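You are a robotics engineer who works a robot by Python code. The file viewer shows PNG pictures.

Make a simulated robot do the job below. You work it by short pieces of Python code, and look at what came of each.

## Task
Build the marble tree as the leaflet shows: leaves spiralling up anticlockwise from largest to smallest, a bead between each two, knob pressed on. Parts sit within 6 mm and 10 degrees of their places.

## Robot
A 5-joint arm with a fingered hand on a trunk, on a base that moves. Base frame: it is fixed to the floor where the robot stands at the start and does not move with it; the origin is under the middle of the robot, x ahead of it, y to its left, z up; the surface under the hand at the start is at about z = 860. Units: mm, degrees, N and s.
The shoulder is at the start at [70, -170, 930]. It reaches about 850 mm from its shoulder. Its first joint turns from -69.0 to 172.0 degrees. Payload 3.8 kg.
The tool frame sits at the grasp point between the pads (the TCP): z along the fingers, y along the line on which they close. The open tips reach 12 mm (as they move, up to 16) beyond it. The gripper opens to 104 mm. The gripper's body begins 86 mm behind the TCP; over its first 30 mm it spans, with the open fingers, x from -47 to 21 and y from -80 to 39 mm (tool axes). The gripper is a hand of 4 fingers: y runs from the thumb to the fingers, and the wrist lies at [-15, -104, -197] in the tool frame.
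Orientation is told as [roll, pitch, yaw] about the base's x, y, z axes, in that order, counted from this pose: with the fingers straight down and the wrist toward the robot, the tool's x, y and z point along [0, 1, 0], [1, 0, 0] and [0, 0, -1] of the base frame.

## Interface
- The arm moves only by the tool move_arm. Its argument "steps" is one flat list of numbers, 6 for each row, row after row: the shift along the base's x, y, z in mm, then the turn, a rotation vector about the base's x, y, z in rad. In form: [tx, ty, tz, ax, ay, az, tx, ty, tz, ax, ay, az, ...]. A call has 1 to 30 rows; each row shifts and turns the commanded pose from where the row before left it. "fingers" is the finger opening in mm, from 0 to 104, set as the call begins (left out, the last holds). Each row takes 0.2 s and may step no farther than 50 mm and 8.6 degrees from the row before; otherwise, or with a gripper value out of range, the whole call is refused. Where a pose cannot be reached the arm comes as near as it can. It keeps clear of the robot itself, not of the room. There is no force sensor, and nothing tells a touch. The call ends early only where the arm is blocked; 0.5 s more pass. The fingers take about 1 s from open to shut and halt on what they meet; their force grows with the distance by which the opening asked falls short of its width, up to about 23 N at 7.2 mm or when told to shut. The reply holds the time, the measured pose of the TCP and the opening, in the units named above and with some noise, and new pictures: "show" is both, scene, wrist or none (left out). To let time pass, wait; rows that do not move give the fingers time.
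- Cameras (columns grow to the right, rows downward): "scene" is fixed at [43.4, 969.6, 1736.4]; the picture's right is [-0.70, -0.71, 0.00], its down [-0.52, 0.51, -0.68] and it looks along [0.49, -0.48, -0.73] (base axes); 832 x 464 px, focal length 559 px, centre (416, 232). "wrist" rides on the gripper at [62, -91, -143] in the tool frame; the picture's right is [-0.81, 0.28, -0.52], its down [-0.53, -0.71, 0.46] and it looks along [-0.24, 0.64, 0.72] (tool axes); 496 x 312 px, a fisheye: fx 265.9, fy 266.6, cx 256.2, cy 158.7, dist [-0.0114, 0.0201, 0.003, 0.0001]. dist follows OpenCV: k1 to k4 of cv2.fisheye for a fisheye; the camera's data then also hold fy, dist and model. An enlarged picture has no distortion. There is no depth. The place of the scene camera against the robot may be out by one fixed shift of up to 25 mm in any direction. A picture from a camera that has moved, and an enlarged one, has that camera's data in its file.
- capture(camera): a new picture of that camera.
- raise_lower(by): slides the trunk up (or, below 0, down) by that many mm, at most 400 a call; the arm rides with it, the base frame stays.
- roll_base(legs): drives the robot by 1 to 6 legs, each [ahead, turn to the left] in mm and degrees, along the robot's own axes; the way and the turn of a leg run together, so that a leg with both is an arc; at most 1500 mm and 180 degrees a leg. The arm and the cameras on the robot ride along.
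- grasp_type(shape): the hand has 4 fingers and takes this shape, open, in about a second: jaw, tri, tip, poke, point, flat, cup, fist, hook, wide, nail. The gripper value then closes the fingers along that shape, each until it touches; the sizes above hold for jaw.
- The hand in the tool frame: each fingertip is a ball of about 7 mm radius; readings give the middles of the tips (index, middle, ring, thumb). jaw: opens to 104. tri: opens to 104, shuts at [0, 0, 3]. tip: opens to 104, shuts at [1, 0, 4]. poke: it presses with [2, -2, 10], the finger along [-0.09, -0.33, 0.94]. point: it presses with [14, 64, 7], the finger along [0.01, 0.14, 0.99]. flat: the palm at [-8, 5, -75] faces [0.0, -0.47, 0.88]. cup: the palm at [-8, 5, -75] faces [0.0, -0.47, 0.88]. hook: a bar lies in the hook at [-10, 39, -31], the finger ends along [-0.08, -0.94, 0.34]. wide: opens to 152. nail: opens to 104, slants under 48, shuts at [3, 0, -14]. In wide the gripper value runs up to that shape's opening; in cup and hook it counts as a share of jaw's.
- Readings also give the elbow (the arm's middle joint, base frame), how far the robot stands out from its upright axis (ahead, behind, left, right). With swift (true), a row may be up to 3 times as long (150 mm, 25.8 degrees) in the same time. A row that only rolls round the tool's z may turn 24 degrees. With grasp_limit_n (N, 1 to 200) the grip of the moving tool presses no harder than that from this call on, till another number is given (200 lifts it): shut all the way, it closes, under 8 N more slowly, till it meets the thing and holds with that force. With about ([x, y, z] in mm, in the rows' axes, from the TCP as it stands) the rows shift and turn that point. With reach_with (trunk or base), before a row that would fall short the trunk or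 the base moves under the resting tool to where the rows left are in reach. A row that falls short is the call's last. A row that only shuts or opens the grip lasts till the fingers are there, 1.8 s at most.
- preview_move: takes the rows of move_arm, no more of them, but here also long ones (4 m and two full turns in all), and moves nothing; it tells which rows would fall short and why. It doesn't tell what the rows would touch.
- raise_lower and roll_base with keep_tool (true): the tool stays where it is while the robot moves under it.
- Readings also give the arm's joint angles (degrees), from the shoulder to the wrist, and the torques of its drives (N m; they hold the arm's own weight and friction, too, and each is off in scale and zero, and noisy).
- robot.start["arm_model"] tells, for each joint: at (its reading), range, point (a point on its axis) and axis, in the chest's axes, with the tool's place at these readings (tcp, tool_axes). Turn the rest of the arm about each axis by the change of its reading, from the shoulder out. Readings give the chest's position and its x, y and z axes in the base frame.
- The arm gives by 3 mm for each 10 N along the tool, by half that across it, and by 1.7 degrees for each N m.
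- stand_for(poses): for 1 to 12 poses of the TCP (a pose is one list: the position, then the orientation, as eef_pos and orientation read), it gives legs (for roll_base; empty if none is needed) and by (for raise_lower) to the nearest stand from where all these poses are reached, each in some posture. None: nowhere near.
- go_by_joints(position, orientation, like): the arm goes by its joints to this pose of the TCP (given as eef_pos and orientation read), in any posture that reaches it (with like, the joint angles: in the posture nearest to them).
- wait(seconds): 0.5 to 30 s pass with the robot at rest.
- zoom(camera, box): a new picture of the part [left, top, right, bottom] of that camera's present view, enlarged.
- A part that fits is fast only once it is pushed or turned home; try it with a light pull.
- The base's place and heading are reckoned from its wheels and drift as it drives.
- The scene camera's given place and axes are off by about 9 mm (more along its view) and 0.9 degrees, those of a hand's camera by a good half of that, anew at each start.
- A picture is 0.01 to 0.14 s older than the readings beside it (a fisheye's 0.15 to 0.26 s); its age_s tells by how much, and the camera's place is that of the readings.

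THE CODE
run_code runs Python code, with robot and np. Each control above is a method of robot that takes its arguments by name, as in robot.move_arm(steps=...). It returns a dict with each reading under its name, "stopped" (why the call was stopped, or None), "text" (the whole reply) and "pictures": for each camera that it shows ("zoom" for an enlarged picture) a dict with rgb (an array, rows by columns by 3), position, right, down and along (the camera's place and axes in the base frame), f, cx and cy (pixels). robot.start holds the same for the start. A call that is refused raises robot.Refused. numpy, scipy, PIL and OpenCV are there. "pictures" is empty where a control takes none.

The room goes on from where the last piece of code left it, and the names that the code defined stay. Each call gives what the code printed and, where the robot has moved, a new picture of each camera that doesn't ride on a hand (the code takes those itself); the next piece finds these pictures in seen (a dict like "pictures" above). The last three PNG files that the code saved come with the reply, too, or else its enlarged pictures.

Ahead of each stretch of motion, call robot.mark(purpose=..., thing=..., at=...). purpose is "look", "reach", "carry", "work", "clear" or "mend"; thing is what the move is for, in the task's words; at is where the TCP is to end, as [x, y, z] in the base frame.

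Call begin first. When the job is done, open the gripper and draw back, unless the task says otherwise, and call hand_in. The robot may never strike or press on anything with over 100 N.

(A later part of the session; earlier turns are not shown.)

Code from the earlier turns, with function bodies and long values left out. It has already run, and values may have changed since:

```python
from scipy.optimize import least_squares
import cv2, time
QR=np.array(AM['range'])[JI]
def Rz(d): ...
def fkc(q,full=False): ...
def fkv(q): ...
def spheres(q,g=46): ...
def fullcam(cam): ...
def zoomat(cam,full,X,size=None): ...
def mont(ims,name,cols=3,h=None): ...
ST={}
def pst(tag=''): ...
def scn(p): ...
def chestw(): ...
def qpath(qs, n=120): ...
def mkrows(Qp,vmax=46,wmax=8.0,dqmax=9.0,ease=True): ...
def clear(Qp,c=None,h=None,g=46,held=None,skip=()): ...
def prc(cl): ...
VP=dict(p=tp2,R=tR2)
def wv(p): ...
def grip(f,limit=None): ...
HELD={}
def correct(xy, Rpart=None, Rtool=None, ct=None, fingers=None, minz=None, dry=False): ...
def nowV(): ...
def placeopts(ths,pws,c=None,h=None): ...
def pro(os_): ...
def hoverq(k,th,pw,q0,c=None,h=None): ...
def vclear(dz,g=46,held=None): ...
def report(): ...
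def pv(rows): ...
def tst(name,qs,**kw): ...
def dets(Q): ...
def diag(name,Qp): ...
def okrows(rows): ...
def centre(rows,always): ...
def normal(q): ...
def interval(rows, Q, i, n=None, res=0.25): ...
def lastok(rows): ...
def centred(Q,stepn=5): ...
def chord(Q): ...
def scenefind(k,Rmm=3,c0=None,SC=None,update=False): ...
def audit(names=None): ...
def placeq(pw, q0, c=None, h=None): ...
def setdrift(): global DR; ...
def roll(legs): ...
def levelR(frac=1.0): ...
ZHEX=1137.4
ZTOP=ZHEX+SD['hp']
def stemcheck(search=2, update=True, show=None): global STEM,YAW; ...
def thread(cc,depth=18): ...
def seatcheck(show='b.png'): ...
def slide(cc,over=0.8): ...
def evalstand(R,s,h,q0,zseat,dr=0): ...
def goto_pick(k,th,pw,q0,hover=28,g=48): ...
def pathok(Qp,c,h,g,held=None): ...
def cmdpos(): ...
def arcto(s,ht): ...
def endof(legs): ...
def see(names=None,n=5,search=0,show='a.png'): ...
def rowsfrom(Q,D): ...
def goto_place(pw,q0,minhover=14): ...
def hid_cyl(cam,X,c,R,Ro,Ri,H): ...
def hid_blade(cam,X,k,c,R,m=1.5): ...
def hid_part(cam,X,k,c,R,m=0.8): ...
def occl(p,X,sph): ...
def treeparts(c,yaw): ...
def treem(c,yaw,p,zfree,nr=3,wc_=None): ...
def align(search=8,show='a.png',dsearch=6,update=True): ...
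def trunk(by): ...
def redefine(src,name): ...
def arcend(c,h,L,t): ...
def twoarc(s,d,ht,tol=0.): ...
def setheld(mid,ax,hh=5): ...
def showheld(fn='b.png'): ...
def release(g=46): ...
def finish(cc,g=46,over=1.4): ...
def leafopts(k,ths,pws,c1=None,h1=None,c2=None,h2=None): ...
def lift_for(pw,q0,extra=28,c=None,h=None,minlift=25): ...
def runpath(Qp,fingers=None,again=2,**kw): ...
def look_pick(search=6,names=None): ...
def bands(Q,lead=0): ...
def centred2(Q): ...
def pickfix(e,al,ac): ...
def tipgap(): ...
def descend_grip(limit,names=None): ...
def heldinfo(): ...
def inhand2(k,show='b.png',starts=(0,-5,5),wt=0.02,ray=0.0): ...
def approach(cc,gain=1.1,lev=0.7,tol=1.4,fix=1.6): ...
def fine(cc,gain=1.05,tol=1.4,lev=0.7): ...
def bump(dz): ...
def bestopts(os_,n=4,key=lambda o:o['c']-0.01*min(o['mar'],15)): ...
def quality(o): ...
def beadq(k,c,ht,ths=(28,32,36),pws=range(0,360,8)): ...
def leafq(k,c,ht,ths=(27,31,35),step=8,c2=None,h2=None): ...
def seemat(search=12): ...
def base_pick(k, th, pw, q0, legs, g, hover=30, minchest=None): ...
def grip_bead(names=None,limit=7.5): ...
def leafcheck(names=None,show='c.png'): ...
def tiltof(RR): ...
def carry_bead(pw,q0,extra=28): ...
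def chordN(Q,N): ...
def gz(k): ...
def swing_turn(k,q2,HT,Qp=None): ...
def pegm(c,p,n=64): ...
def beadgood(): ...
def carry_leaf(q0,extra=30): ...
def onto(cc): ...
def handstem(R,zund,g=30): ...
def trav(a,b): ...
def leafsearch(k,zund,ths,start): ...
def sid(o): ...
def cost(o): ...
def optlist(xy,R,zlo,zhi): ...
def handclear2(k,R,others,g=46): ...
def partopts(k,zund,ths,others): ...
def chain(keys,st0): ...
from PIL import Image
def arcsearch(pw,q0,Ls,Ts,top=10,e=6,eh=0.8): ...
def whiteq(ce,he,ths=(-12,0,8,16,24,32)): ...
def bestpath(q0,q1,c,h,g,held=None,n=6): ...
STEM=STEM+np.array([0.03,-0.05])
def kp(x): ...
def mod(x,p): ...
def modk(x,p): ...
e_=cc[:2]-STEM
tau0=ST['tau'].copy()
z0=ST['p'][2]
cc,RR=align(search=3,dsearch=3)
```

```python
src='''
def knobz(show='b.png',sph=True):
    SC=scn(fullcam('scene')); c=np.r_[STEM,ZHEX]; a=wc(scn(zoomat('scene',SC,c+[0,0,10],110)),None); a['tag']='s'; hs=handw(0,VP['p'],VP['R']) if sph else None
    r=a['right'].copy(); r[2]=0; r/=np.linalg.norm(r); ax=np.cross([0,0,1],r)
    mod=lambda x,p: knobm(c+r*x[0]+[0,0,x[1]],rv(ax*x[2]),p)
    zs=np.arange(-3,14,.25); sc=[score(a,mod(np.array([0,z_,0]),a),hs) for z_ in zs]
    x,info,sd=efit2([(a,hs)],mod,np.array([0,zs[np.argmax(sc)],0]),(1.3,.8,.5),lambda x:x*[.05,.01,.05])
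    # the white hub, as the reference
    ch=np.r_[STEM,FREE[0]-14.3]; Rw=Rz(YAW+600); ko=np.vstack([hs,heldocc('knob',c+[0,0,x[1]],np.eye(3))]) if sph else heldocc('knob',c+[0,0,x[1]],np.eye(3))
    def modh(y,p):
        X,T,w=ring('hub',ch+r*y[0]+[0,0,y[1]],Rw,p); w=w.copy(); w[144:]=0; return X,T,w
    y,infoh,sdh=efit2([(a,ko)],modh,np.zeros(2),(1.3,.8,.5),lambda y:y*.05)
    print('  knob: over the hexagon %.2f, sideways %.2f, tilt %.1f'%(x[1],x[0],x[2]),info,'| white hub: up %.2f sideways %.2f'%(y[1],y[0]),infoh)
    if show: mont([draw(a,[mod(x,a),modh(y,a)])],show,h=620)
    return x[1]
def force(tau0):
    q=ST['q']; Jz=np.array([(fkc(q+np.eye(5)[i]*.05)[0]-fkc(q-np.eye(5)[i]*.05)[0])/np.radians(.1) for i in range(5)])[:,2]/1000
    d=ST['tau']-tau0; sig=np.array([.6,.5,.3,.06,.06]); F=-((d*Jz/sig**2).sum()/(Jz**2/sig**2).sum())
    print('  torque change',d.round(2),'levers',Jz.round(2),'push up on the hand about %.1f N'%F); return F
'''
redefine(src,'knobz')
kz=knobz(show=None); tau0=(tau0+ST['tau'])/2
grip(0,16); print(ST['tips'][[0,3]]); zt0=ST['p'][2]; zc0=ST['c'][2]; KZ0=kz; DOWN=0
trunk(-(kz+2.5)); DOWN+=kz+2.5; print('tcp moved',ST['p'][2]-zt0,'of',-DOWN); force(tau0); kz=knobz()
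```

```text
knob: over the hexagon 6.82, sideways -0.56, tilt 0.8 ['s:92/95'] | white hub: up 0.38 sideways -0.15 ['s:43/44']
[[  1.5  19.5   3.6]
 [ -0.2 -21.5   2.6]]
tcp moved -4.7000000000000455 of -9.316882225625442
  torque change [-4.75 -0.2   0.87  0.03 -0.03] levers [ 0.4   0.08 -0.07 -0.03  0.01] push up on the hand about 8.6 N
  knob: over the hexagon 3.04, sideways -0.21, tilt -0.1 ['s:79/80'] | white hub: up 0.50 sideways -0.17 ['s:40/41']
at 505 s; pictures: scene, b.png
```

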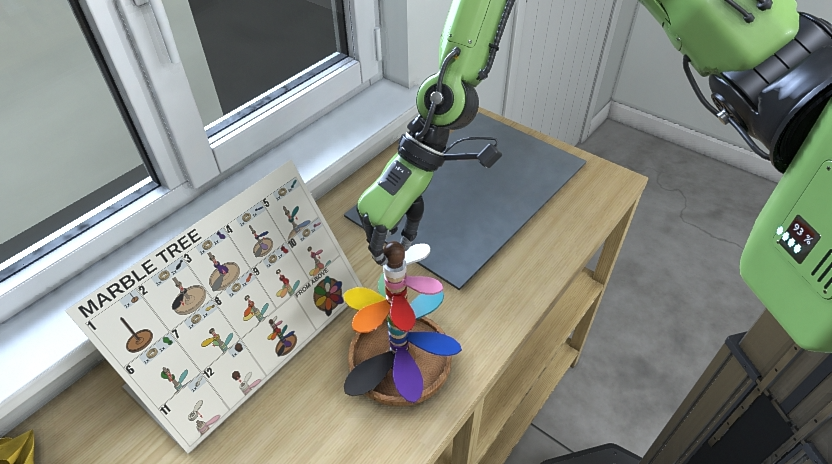

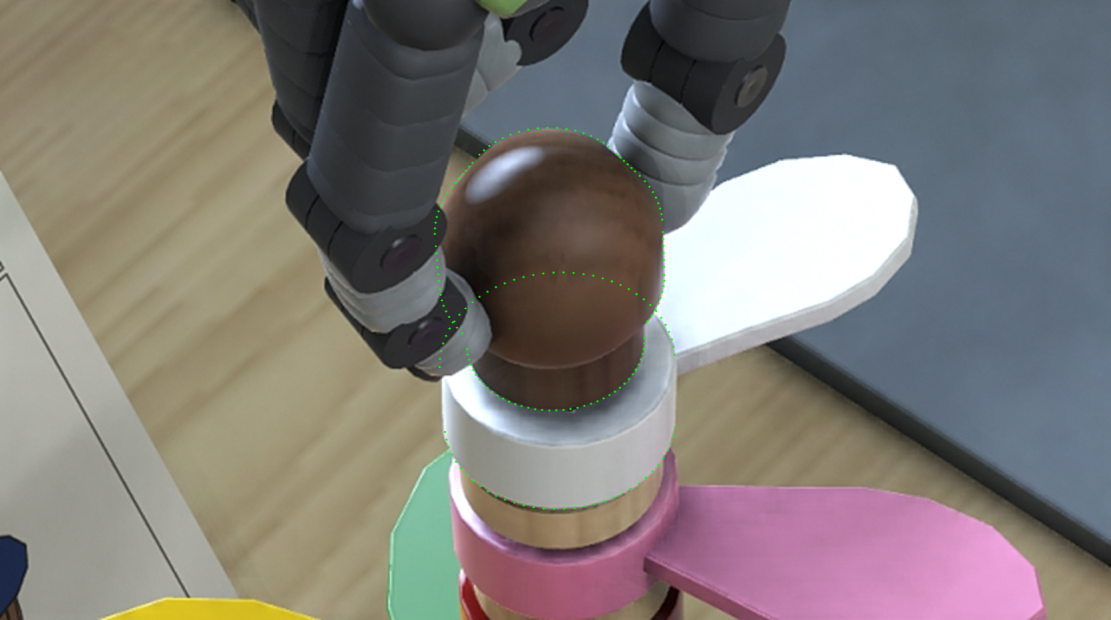

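```python
trunk(-4); DOWN+=4; print('tcp moved',ST['p'][2]-zt0,'of',-DOWN,ST['p']); force(tau0); kz=knobz(); pst()
```

```text
tcp moved -8.399999999999864 of -13.316882225625442 [ 424.6  640.8 1155.9]
  torque change [-5.54 -0.47  0.7   0.1  -0.04] levers [ 0.4   0.08 -0.07 -0.03  0.01] push up on the hand about 10.5 N
  knob: over the hexagon 3.03, sideways -0.21, tilt -0.0 ['s:78/80'] | white hub: up 0.49 sideways -0.16 ['s:40/41']
 t 505.6 tcp [ 424.6  640.8 1155.9] psi 87.3 th -1.7 lev 2.0 q [-40.9 128.2 121.3 -10.5 106.4] chest [ -59.   384.4 1435.6] h 58.84 g 26.9 | fk err [ 1.9 -0.  -0.3] [0. 0. 0.] stopped None
at 506 s; pictures: scene, b.png
```

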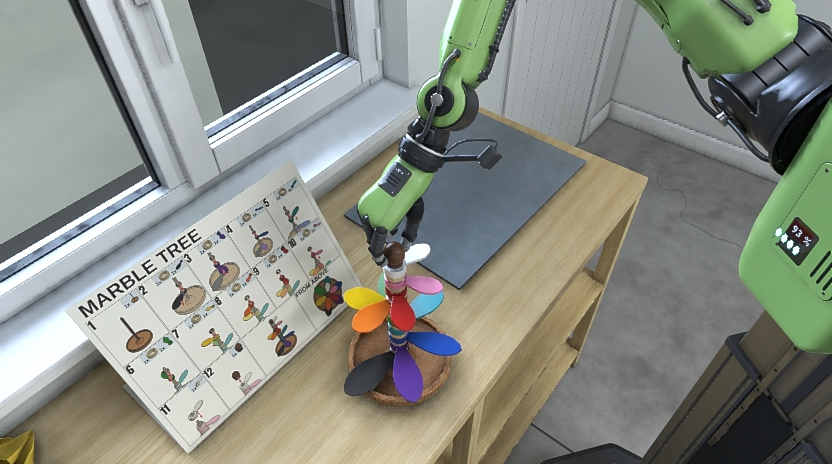

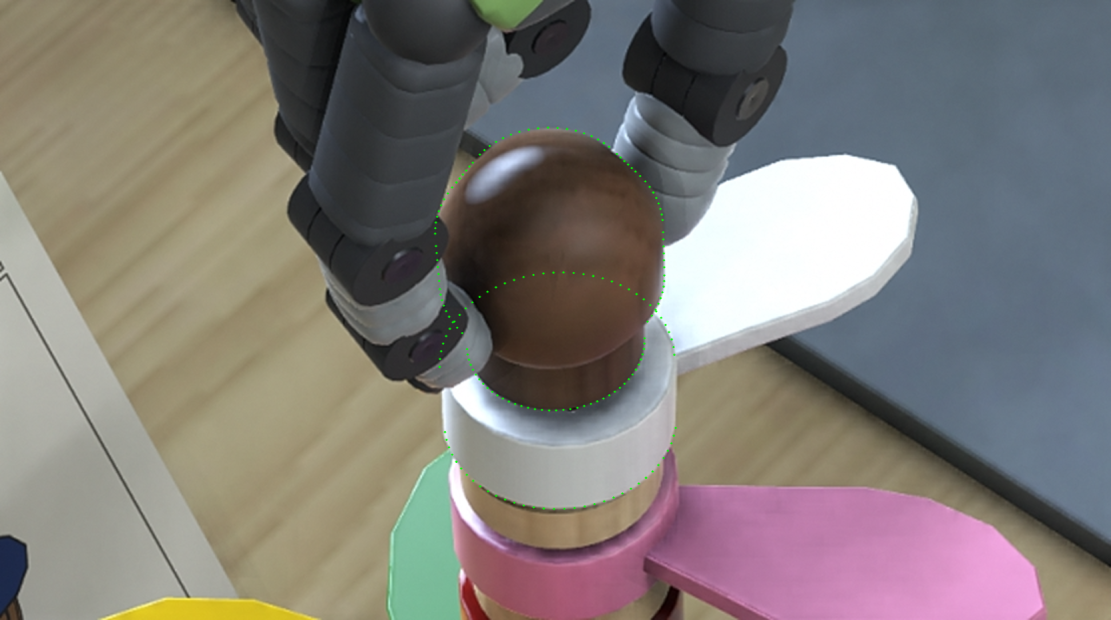

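```python
trunk(4.5); force(tau0); grip(42); kz=knobz(show=None)
# hand height from the arm's reading, tied to the last visual fix
print(ST['p'],VP['p'],ST['tips'][[0,3]])
tipz=ST['p'][2]-3.5; top=ZHEX+kz-0.5+35.5; print('tips at',tipz,'knob top',top)
trunk(top+7+4.5-tipz); grip(0,16); pst(); print(ST['tips'])
SC=scn(fullcam('scene')); v=zoomat('scene',SC,np.r_[STEM,top],110); W=wv(fullcam('wrist')); w_=zoomat('wrist',W,np.r_[STEM,top],100)
mont([v['rgb'],w_['rgb']],'a.png',2,600)
```

```text
torque change [-1.5  -0.35  0.17 -0.01  0.01] levers [ 0.4   0.08 -0.06 -0.02  0.01] push up on the hand about 2.6 N
  knob: over the hexagon 3.09, sideways -0.16, tilt 0.2 ['s:101/107'] | white hub: up 0.48 sideways -0.15 ['s:43/43']
[ 424.7  639.1 1156.1] [ 427.68048039  654.97786076 1158.3832144 ] [[ -0.3  28.3   4.1]
 [ -0.1 -28.6   2.9]]
tips at 1152.6 knob top 1175.4932463586392
 t 510.9 tcp [ 425.1  639.7 1189.5] psi 87.4 th -1.5 lev 1.9 q [-41.2 127.5 121.3 -10.6 105.6] chest [ -55.3  385.2 1474.1] h 58.85 g 0.0 | fk err [-1.1  0.7 -1. ] [0.  0.1 0. ] stopped None
[[  2.4   3.6   3.8]
 [ -8.5  -3.4 -47.6]
 [-25.3  -7.2 -56.1]
 [  0.2  -7.4   3.4]]
at 511 s; pictures: scene
```

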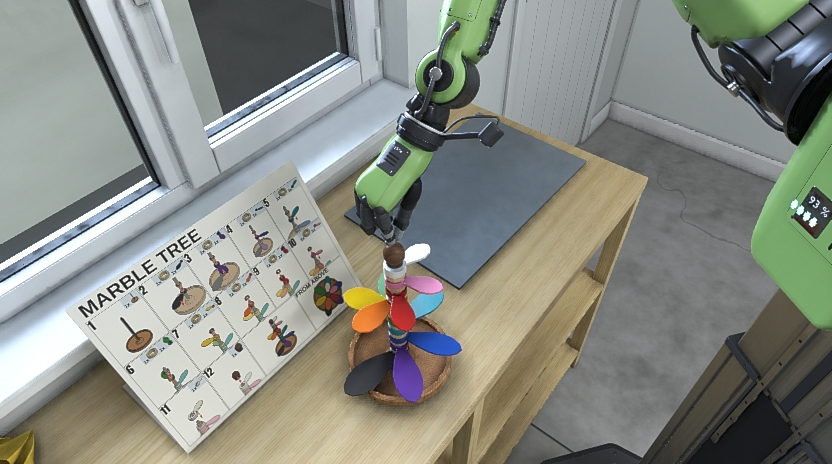

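```python
Image.fromarray(v['rgb']).save('a.png'); Image.fromarray(w_['rgb']).save('b.png')
m_=ST['tips'][[0,3]].mean(0); print(m_, VP['p']+VP['R']@m_-np.r_[STEM,top])
```

```text
[ 1.3 -1.9  3.6] [ 0.56424629 -2.37541645 13.59827852]
at 511 s; pictures: a.png, b.png
```

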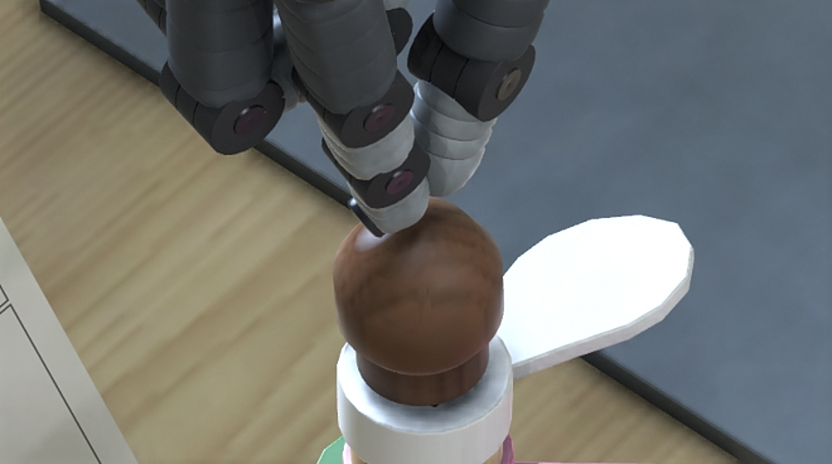

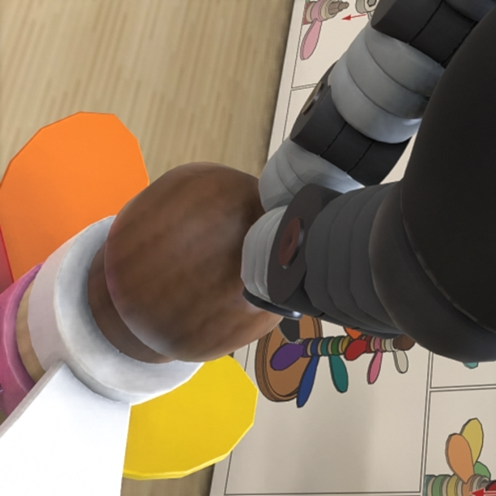

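```python
tau0=ST['tau'].copy()*0.5+tau0*0.5; zt0=ST['p'][2]; DOWN=12
trunk(-12); print('tcp moved',ST['p'][2]-zt0,'of',-DOWN,ST['p']); F=force(tau0); kz=knobz()
```

```text
tcp moved -6.5 of -12 [ 425.  642. 1183.]
  torque change [-8.4  -1.31  1.63  0.64 -0.17] levers [ 0.4   0.08 -0.07 -0.03  0.01] push up on the hand about 21.7 N
  knob: over the hexagon 3.10, sideways -0.14, tilt -0.0 ['s:79/82'] | white hub: up 0.47 sideways -0.06 ['s:43/47']
at 512 s; pictures: scene, b.png
```

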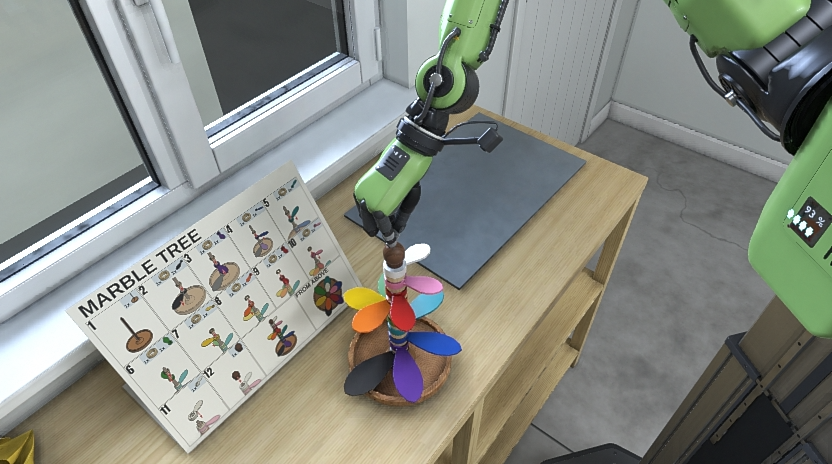

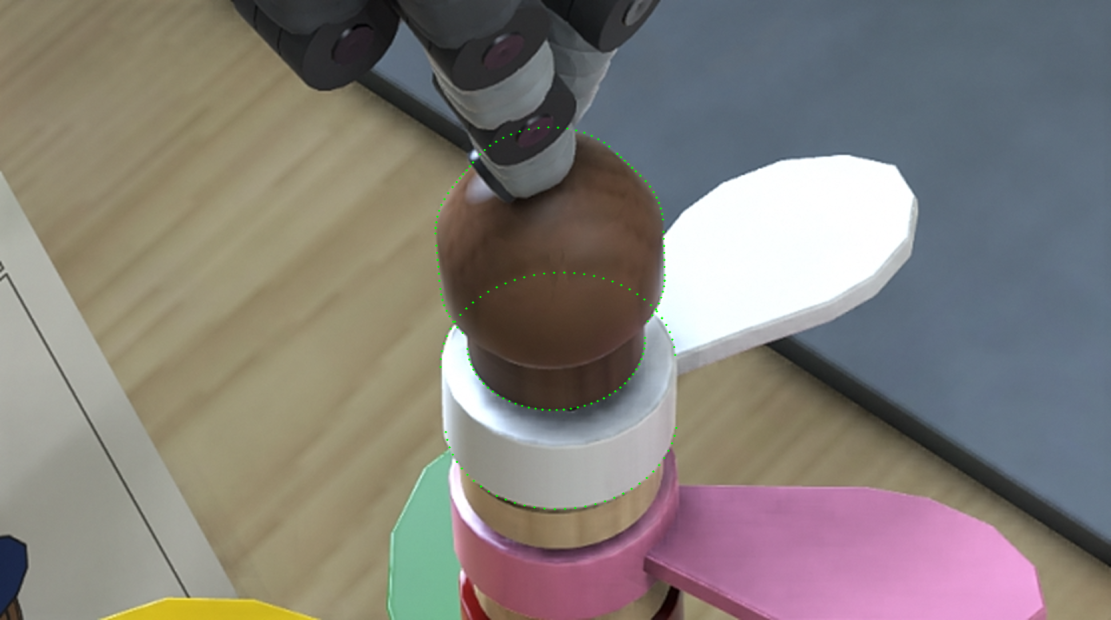

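```python
W=wv(fullcam('wrist')); w_=zoomat('wrist',W,np.r_[STEM,top-5],100); Image.fromarray(w_['rgb']).save('a.png')
lf=robot.zoom(camera='scene',box=[255,315,315,365])['pictures']['zoom']; Image.fromarray(lf['rgb']).save('b.png')
print([k_ for k_ in ST['r'].keys()]); print(ST['r']['text'][:1500])
```

```text
['stopped', 'text', 'time_s', 'eef_pos', 'orientation', 'grip_width', 'shape', 'fingertips', 'joint angles', 'joint torques', 'elbow', 'trunk travel left (down, up)', 'robot x, y, heading', 'stands out', 'chest position', 'chest axes', 'pictures']
time_s: 511.9
eef_pos: [425.0, 642.0, 1183.0]
orientation: [-1.7, -2.3, 87.2]
grip_width: 0.0
shape: tip
fingertips: [[2.5, -0.2, 3.3], [-8.1, -2.8, -55.1], [-25.2, -5.8, -63.0], [-4.1, -7.8, 2.8]]
joint angles: [-40.6, 128.0, 0.0, 121.2, 0.0, -10.4, 106.2]
joint torques: [2.54, 3.17, -0.87, 0.79, -0.03, 0.7, -0.02]
elbow: [434.6, 355.0, 1598.7]
trunk travel left (down, up): [-915.0, 25.0]
robot x, y, heading: [-58.9, 387.2, 58.8]
stands out: [516.0, 272.0, 309.0, 515.0]
chest position: [-58.0, 384.9, 1461.8]
chest axes: [[0.5173, 0.8558, 0.0013], [-0.8558, 0.5173, -0.0005], [-0.0011, -0.0009, 1.0]]
at 512 s; pictures: a.png, b.png
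```

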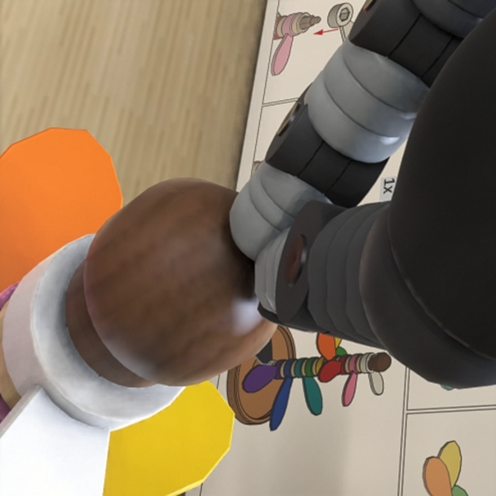

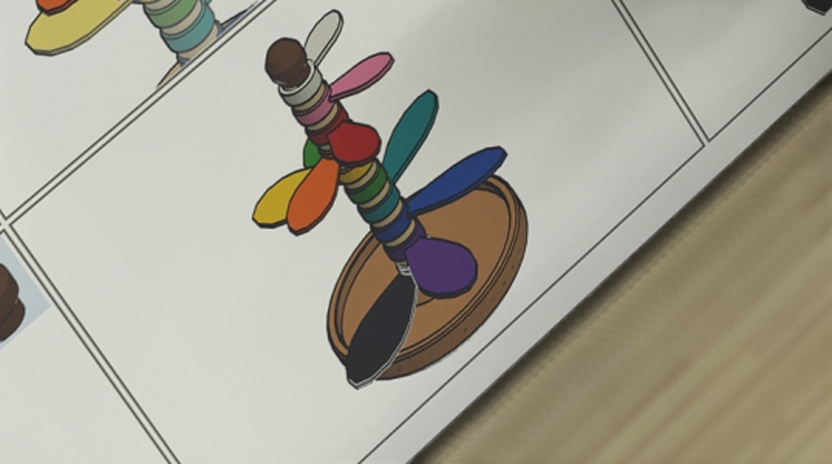

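```python
trunk(-4); DOWN+=4; print('tcp moved',ST['p'][2]-zt0,'of',-DOWN,ST['p']); F=force(tau0); print(ST['r']['fingertips']); kz=knobz()
```

```text
tcp moved -6.7000000000000455 of -16 [ 425.   642.4 1182.8]
  torque change [-13.37  -1.85   2.63   1.05  -0.21] levers [ 0.4   0.08 -0.07 -0.03  0.01] push up on the hand about 33.7 N
[[2.5, -0.2, 3.3], [-8.4, -2.7, -52.7], [-24.9, -6.3, -60.3], [-4.1, -7.8, 2.8]]
  knob: over the hexagon 3.06, sideways -0.15, tilt -0.1 ['s:76/76'] | white hub: up 0.43 sideways -0.09 ['s:44/47']
at 513 s; pictures: scene, b.png
```

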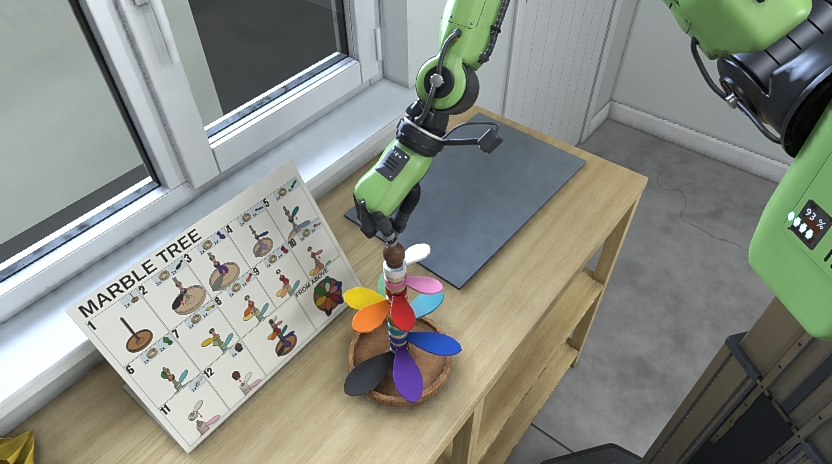

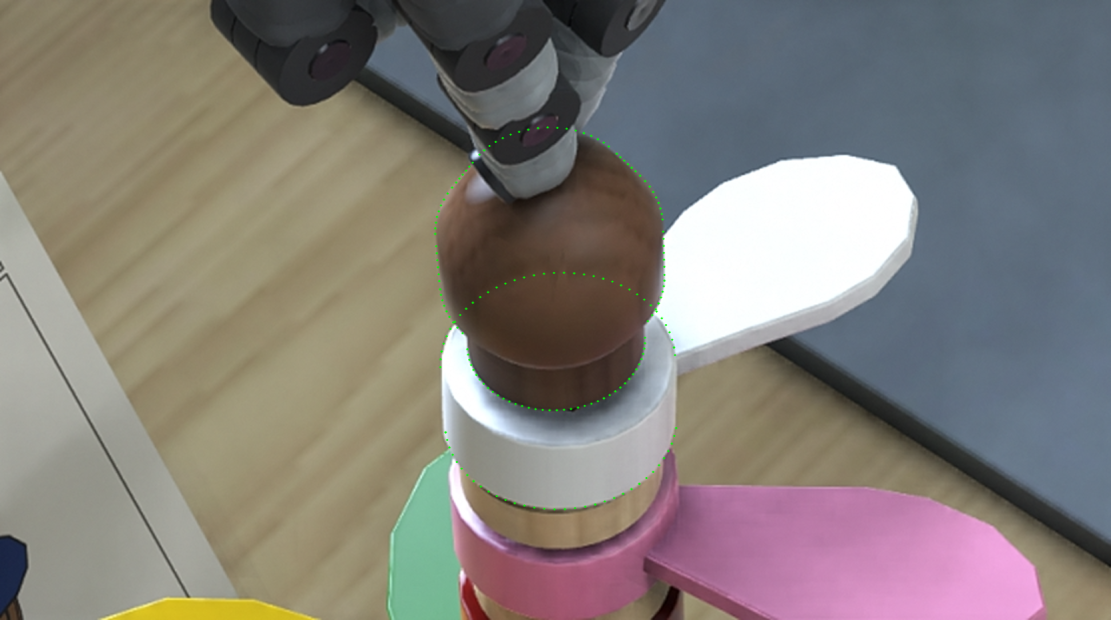

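```python
trunk(12); force(tau0); grip(44); kz=knobz(show=None); pst()
dz=(ZHEX+2.3+20+3.5)-ST['p'][2]; print(dz); trunk(dz); grip(0,11); pst(); print(ST['tips'][[0,3]]); tau1=ST['tau'].copy(); force(tau0); kz0=knobz()
```

```text
torque change [ 0.81 -0.06  0.31 -0.06 -0.03] levers [ 0.4   0.08 -0.06 -0.02  0.01] push up on the hand about -1.5 N
  knob: over the hexagon 3.06, sideways -0.15, tilt 0.0 ['s:110/114'] | white hub: up 0.46 sideways -0.06 ['s:44/47']
 t 514.8 tcp [ 423.9  639.3 1186. ] psi 87.4 th -1.5 lev 2.0 q [-41.2 127.5 121.3 -10.6 105.7] chest [ -56.7  384.7 1470. ] h 58.85 g 42.9 | fk err [-0.8  0.8 -0.4] [0.1 0.  0.1] stopped None
-22.799999999999955
 t 517.3 tcp [ 424.5  639.8 1163.9] psi 87.4 th -1.5 lev 1.9 q [-41.2 127.5 121.4 -10.7 105.6] chest [ -57.   385.8 1447.9] h 58.86 g 27.3 | fk err [ 0.5  0.4 -0.2] [0.  0.1 0. ] stopped None
[[  0.4  20.    4.2]
 [ -0.9 -21.4   3.1]]
  torque change [-0.09 -0.26  0.17  0.02 -0.01] levers [ 0.4   0.08 -0.06 -0.02  0.01] push up on the hand about 0.6 N
  knob: over the hexagon 3.06, sideways -0.13, tilt -0.1 ['s:93/97'] | white hub: up 0.46 sideways -0.13 ['s:42/42']
at 517 s; pictures: scene, b.png
```

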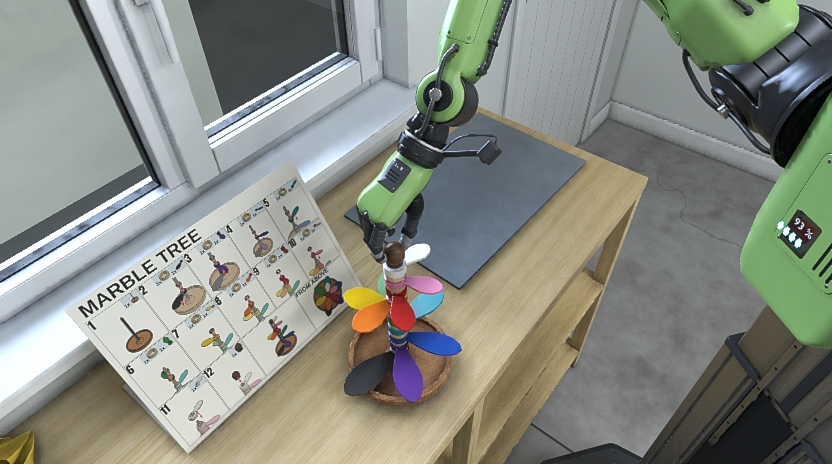

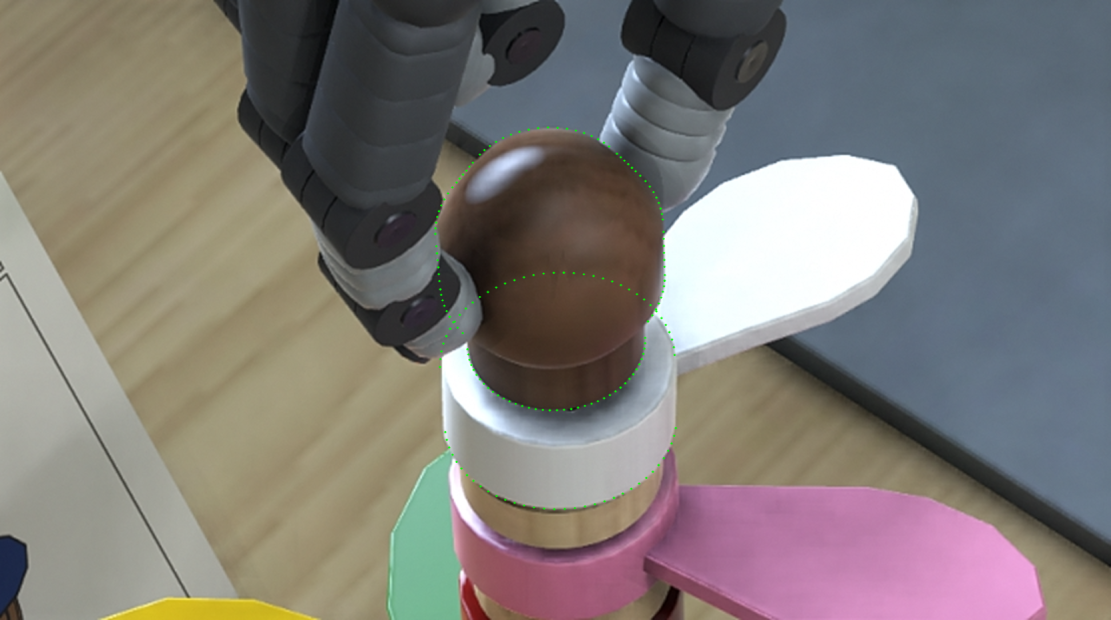

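```python
z1=ST['p'][2]; trunk(2.5); print('tcp moved',ST['p'][2]-z1); force((tau0+tau1)/2); print(ST['r']['fingertips']); kz1=knobz()
```

```text
tcp moved 1.599999999999909
  torque change [ 3.26  0.36 -0.77 -0.29  0.02] levers [ 0.4   0.08 -0.06 -0.02  0.01] push up on the hand about -9.1 N
[[0.4, 20.0, 4.2], [-8.8, -3.0, -58.0], [-25.1, -4.5, -65.2], [-0.9, -21.4, 3.1]]
  knob: over the hexagon 3.08, sideways -0.13, tilt -0.2 ['s:92/95'] | white hub: up 0.46 sideways -0.11 ['s:42/43']
at 518 s; pictures: scene, b.png
```

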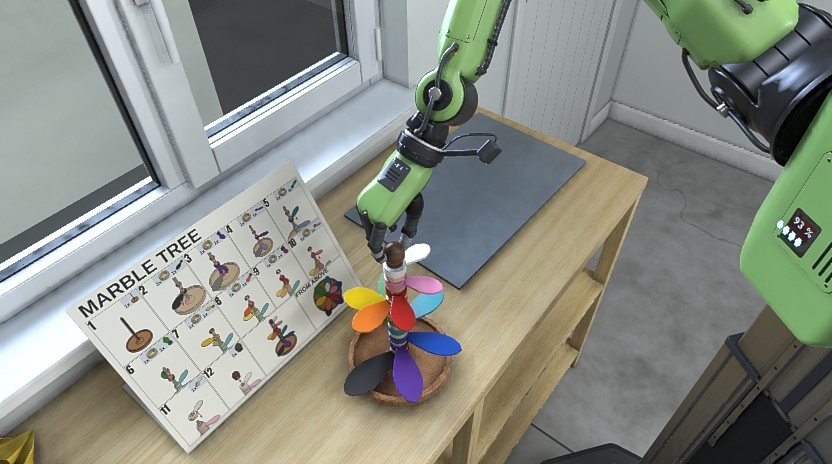

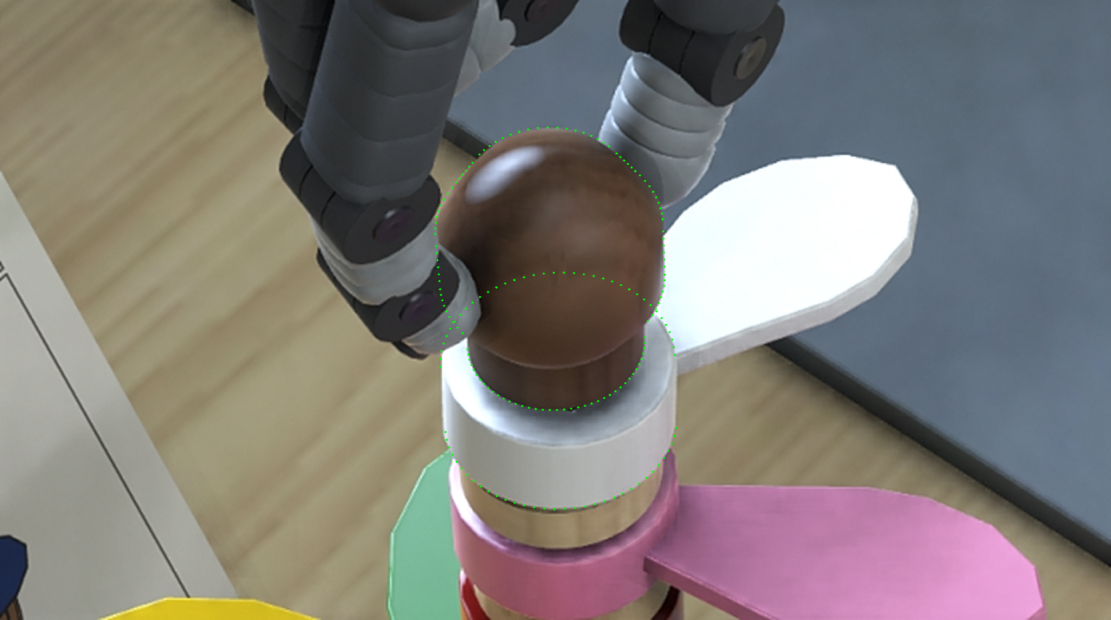

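```python
HELD.clear()
TREE_knob=np.r_[STEM,ZHEX+2.6]
c,h=chestw(); up=1484-c[2]; c2=c+[0,0,up]; q0=ST['q'].copy(); p0=Rz(h)@fkc(q0)[0]+c2
tg=np.array([430,440,p0[2]+25])
def res_(q): return np.r_[(Rz(h)@fkc(q)[0]+c2-tg)*[.3,.3,.3],(q-q0)*[.25,.25,.25,.25,.6],np.maximum(QR[:,0]+8-q,0)*5,np.maximum(q-QR[:,1]+8,0)*5]
qe=least_squares(res_,q0).x; print(qe.round(),(Rz(h)@fkc(qe)[0]+c2).round(),p0.round())
Qb=bestpath(q0,qe,c2,h,60,n=3); p_=fkv(Qb[::15])[0]; pw_=p_@Rz(h).T+c2; print(pw_.round())
# clearance to the knob along the way
C_,r_,_,_,_=spheres(Qb); Cw=C_@Rz(h).T+c2; print('knob clearance',(np.linalg.norm(Cw-(TREE_knob+[0,0,19]),axis=2)-r_-19).min(1)[::10].round())
```

```text
[-54. 104.  79.  81. 107.] [ 425.  459. 1210.] [ 428.  655. 1200.]
[(12, 201), (12, 201), (12, 201)]
{'table': (310, 0.38), 'wall': (207, 1.0), 'parts': (940, 0.0), 'stem': (30, 0.36), 'tree': (42, 0.39)}
[[ 428.  655. 1200.]
 [ 427.  647. 1194.]
 [ 425.  635. 1190.]
 [ 425.  620. 1189.]
 [ 424.  602. 1188.]
 [ 424.  582. 1189.]
 [ 424.  560. 1191.]
 [ 424.  536. 1195.]
 [ 424.  511. 1199.]
 [ 424.  485. 1204.]]
knob clearance [ 22.  16.  10.   4.   2.   3.  10.  20.  30.  42.  56.  72.  88. 105. 122.]
at 518 s; pictures: none, as the robot has not moved
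```

```python
Jp=np.array([Rz(h)@(fkc(q0+np.eye(5)[i])[0]-fkc(q0)[0]) for i in range(5)]); print(Jp.round(1))
for tg in ([400,520,1300],[360,560,1310],[340,520,1300],[380,600,1330]):
    tg=np.array(tg,float)
    def res_(q): return np.r_[(Rz(h)@fkc(q)[0]+c2-tg)*.12,(q-q0)*.3,np.maximum(QR[:,0]+8-q,0)*5,np.maximum(q-QR[:,1]+8,0)*5]
    qe=least_squares(res_,q0).x; Qs=qpath([q0,qe],60); C_,r_,p_,R_,J_=spheres(Qs); Cw=C_@Rz(h).T+c2
    print(tg,qe.round(),(p_@Rz(h).T+c2)[::15].round().tolist(),'knob',(np.linalg.norm(Cw-(TREE_knob+[0,0,19]),axis=2)-r_-19).min(1)[::8].round(),len(mkrows(Qs)[0])); prc(clear(Qs,c2,h,56))
```

```text
[[ 2.5  4.2  6.9]
 [-0.1  1.5  1.5]
 [-8.5 -2.1 -1. ]
 [-3.7 -0.9 -0.4]
 [-0.6  0.2  0.2]]
[ 400.  520. 1300.] [-36. 127. 124.   5. 103.] [[428.0, 655.0, 1200.0], [411.0, 655.0, 1207.0], [395.0, 654.0, 1214.0], [378.0, 652.0, 1221.0]] knob [22. 25. 30. 36. 42. 50. 57. 65.] 4
{'table': (320, 0.0), 'wall': (291, 0.0), 'parts': (940, 0.0), 'stem': (47, 0.0), 'tree': (55, 0.0)}
[ 360.  560. 1310.] [-31. 131. 131.   2. 104.] [[428.0, 655.0, 1200.0], [402.0, 658.0, 1215.0], [377.0, 659.0, 1230.0], [353.0, 656.0, 1244.0]] knob [ 22.  28.  38.  49.  62.  75.  88. 102.] 5
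{'table': (320, 0.0), 'wall': (291, 0.0), 'parts': (940, 0.0), 'stem': (47, 0.0), 'tree': (55, 0.0)}
[ 340.  520. 1300.] [-35. 136. 133.   7. 103.] [[428.0, 655.0, 1200.0], [391.0, 653.0, 1210.0], [356.0, 646.0, 1220.0], [322.0, 635.0, 1231.0]] knob [ 22.  29.  42.  57.  74.  90. 104. 120.] 6
{'table': (320, 0.0), 'wall': (291, 0.0), 'parts': (940, 0.0), 'stem': (47, 0.0), 'tree': (55, 0.0)}
[ 380.  600. 1330.] [-27. 129. 129.  -2. 104.] [[428.0, 655.0, 1200.0], [412.0, 664.0, 1223.0], [396.0, 671.0, 1245.0], [380.0, 676.0, 1267.0]] knob [ 22.  29.  39.  51.  63.  76.  89. 102.] 5
{'table': (320, 0.0), 'wall': (291, 0.0), 'parts': (940, 0.0), 'stem': (47, 0.0), 'tree': (55, 0.0)}
at 518 s; pictures: none, as the robot has not moved
```

```python
qe=np.array([-33,134,134,14,104.]); Qs=qpath([q0,qe],60); C_,r_,p_,R_,J_=spheres(Qs); Cw=C_@Rz(h).T+c2; pe=(p_@Rz(h).T+c2)[-1]
kc=(np.linalg.norm(Cw-(TREE_knob+[0,0,19]),axis=2)-r_-19).min(1); print(pe.round(),kc[::8].round()); prc(clear(Qs,c2,h,56))
if kc.min()>15:
    robot.mark(purpose="clear",thing="knob",at=pe.round().tolist())
    grip(56); kz=knobz(show=None); trunk(up)
    Qs=qpath([ST['q'],qe],60); ok=runpath(Qs); pst()
    kz=knobz(); leafcheck(show='c.png')
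```

```text
[ 265.  605. 1254.] [ 22.  32.  49.  69.  87. 105. 124. 144.]
{'table': (320, 0.0), 'wall': (291, 0.0), 'parts': (940, 0.0), 'stem': (47, 0.0), 'tree': (55, 0.0)}
  knob: over the hexagon 3.07, sideways -0.15, tilt 0.1 ['s:109/114'] | white hub: up 0.46 sideways -0.07 ['s:45/47']
  moved 7 rows [ 0.2 -0.  -0.4] ['mean -0.2 slope -0.9 sd 1.1 chord 0.43 Nz 0.3'] q err [ 0.2  0.1 -0.1  0.6  0. ]
 t 522.6 tcp [ 261.   590.6 1256.7] psi 115.6 th 17.3 lev -1.8 q [-32.8 134.1 133.9  14.6 104. ] chest [ -55.9  385.5 1484.9] h 58.85 g 57.6 | fk err [0.3 0.7 0.7] [0.1 0.  0.1] stopped None
  knob: over the hexagon 3.07, sideways -0.15, tilt 0.0 ['s:114/115'] | white hub: up 0.45 sideways -0.06 ['s:43/47']
  black   underside 899.8 dz -0.3 roll -2.6 droop -0.4 yaw off 0.0 ['black:58/63'] sd [0.5 1.1 0.4 0.1]
  purple  underside 924.6 dz -0.8 roll -0.5 droop -0.6 yaw off -0.7 ['purple:70/70'] sd [0.9 0.9 0.5 0.1]
  blue    underside 949.3 dz 0.2 roll -1.4 droop -3.2 yaw off -3.2 ['blue:66/70'] sd [0.4 0.3 0.5 0.3]
  teal    underside 975.0 dz -1.8 roll -0.1 droop -0.1 yaw off 0.4 ['teal:43/43'] sd [0.6 0.4 0.6 0.1]
  green   underside 1000.7 dz 0.0 roll -1.6 droop 2.7 yaw off -0.3 ['green:19/22'] sd [2.9 2.8 1.8 0.3]
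  yellow  underside 1024.8 dz -3.1 roll -1.2 droop 0.2 yaw off -0.8 ['yellow:51/52'] sd [0.7 1.  0.5 0.3]
  orange  underside 1049.2 dz -1.9 roll -1.0 droop -0.9 yaw off 0.1 ['orange:54/57'] sd [0.9 1.  0.8 0.2]
  red     underside 1073.0 dz -1.7 roll 0.2 droop -0.4 yaw off -1.2 ['red:58/58'] sd [1.  1.2 0.9 0.1]
  pink    underside 1097.4 dz -0.6 roll 0.7 droop -0.8 yaw off -1.1 ['pink:66/66'] sd [0.4 0.4 0.5 0.5]
  white   underside 1122.2 dz -0.5 roll 0.3 droop 3.3 yaw off -0.1 ['white:58/58'] sd [0.6 0.5 0.5 0.2]
at 523 s; pictures: scene, b.png, c.png
```

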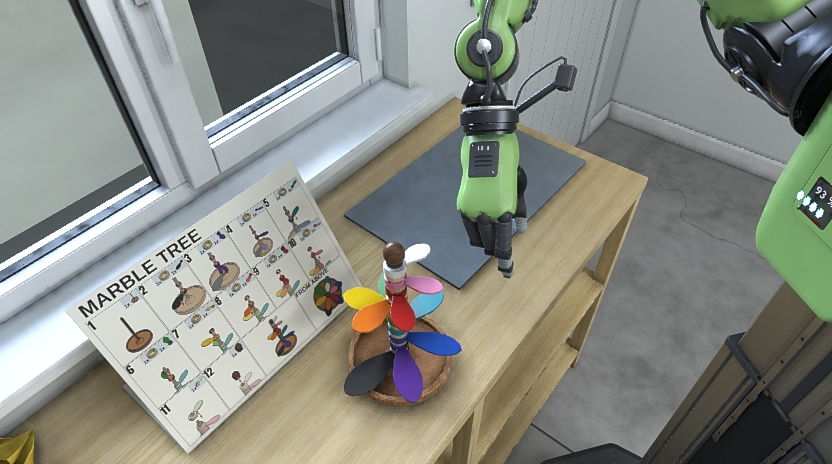

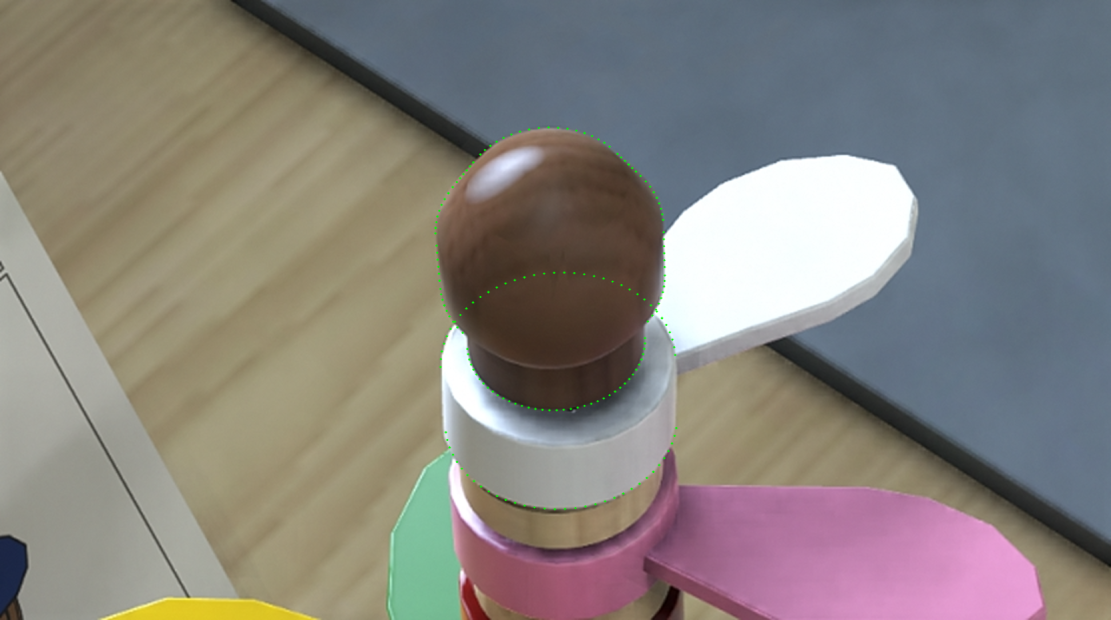

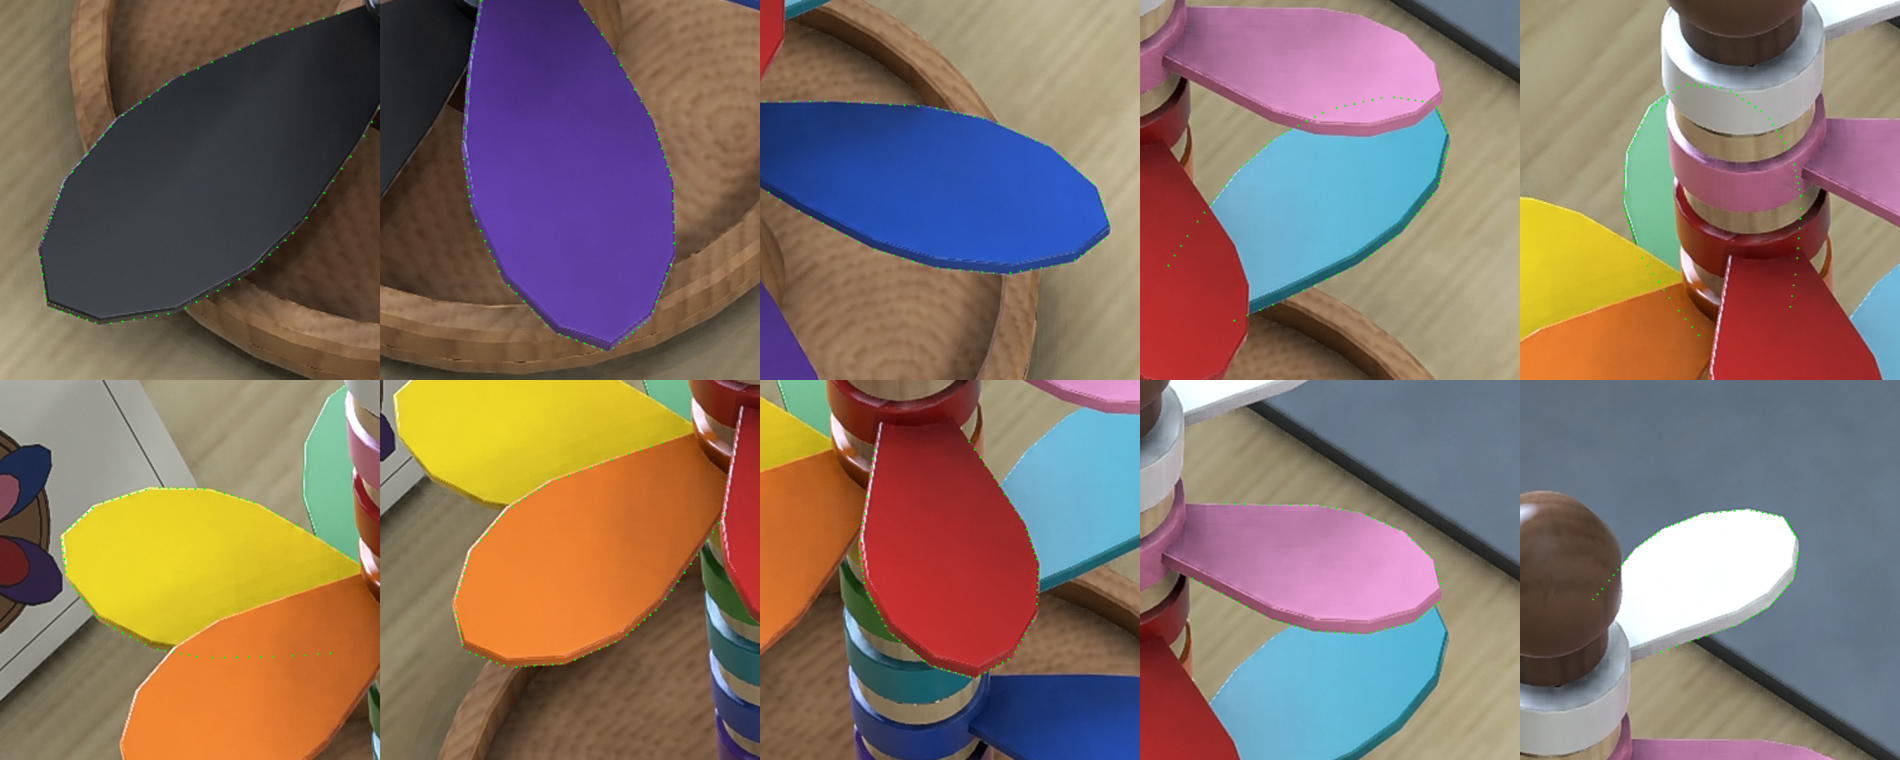

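```python
t_=robot.zoom(camera='scene',box=[250,232,560,405])['pictures']['zoom']; Image.fromarray(t_['rgb']).save('a.png')
now=fullcam('scene')['rgb']; st_=robot.start['pictures']['scene']['rgb']; mont([st_,now],'b.png',1)
Image.fromarray(cv2.resize(np.ascontiguousarray(fullcam('wrist')['rgb']),None,fx=2,fy=2,interpolation=cv2.INTER_CUBIC)).save('c.png')
```

```text
at 523 s; pictures: a.png, b.png, c.png
```

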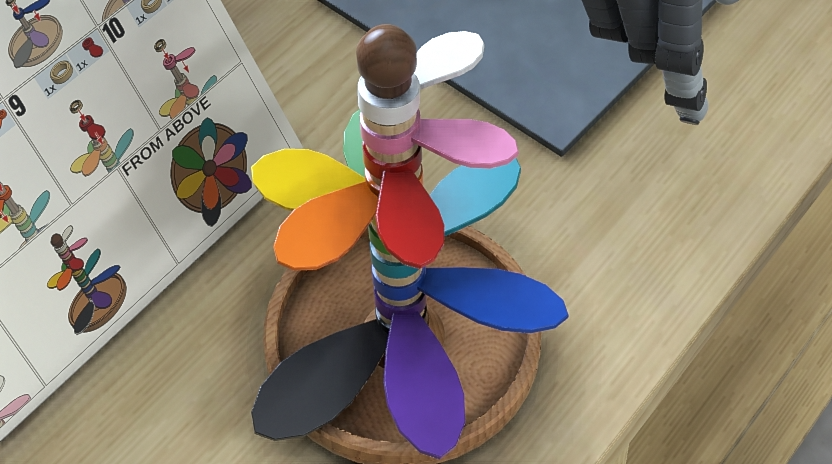

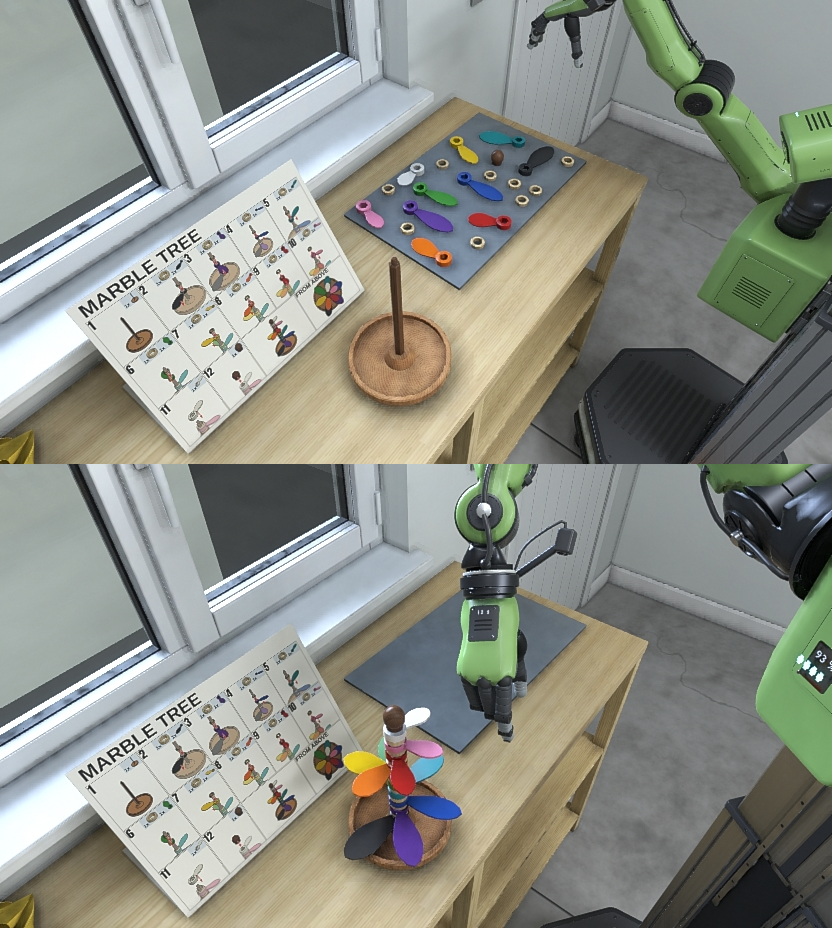

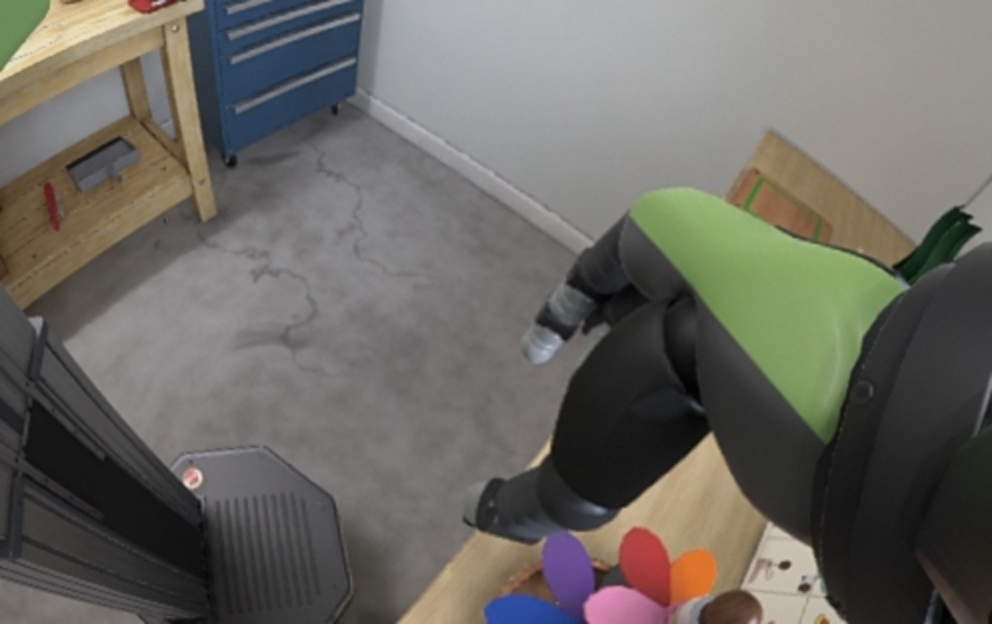

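Request:
hand_in()

```text
Handed in.
```

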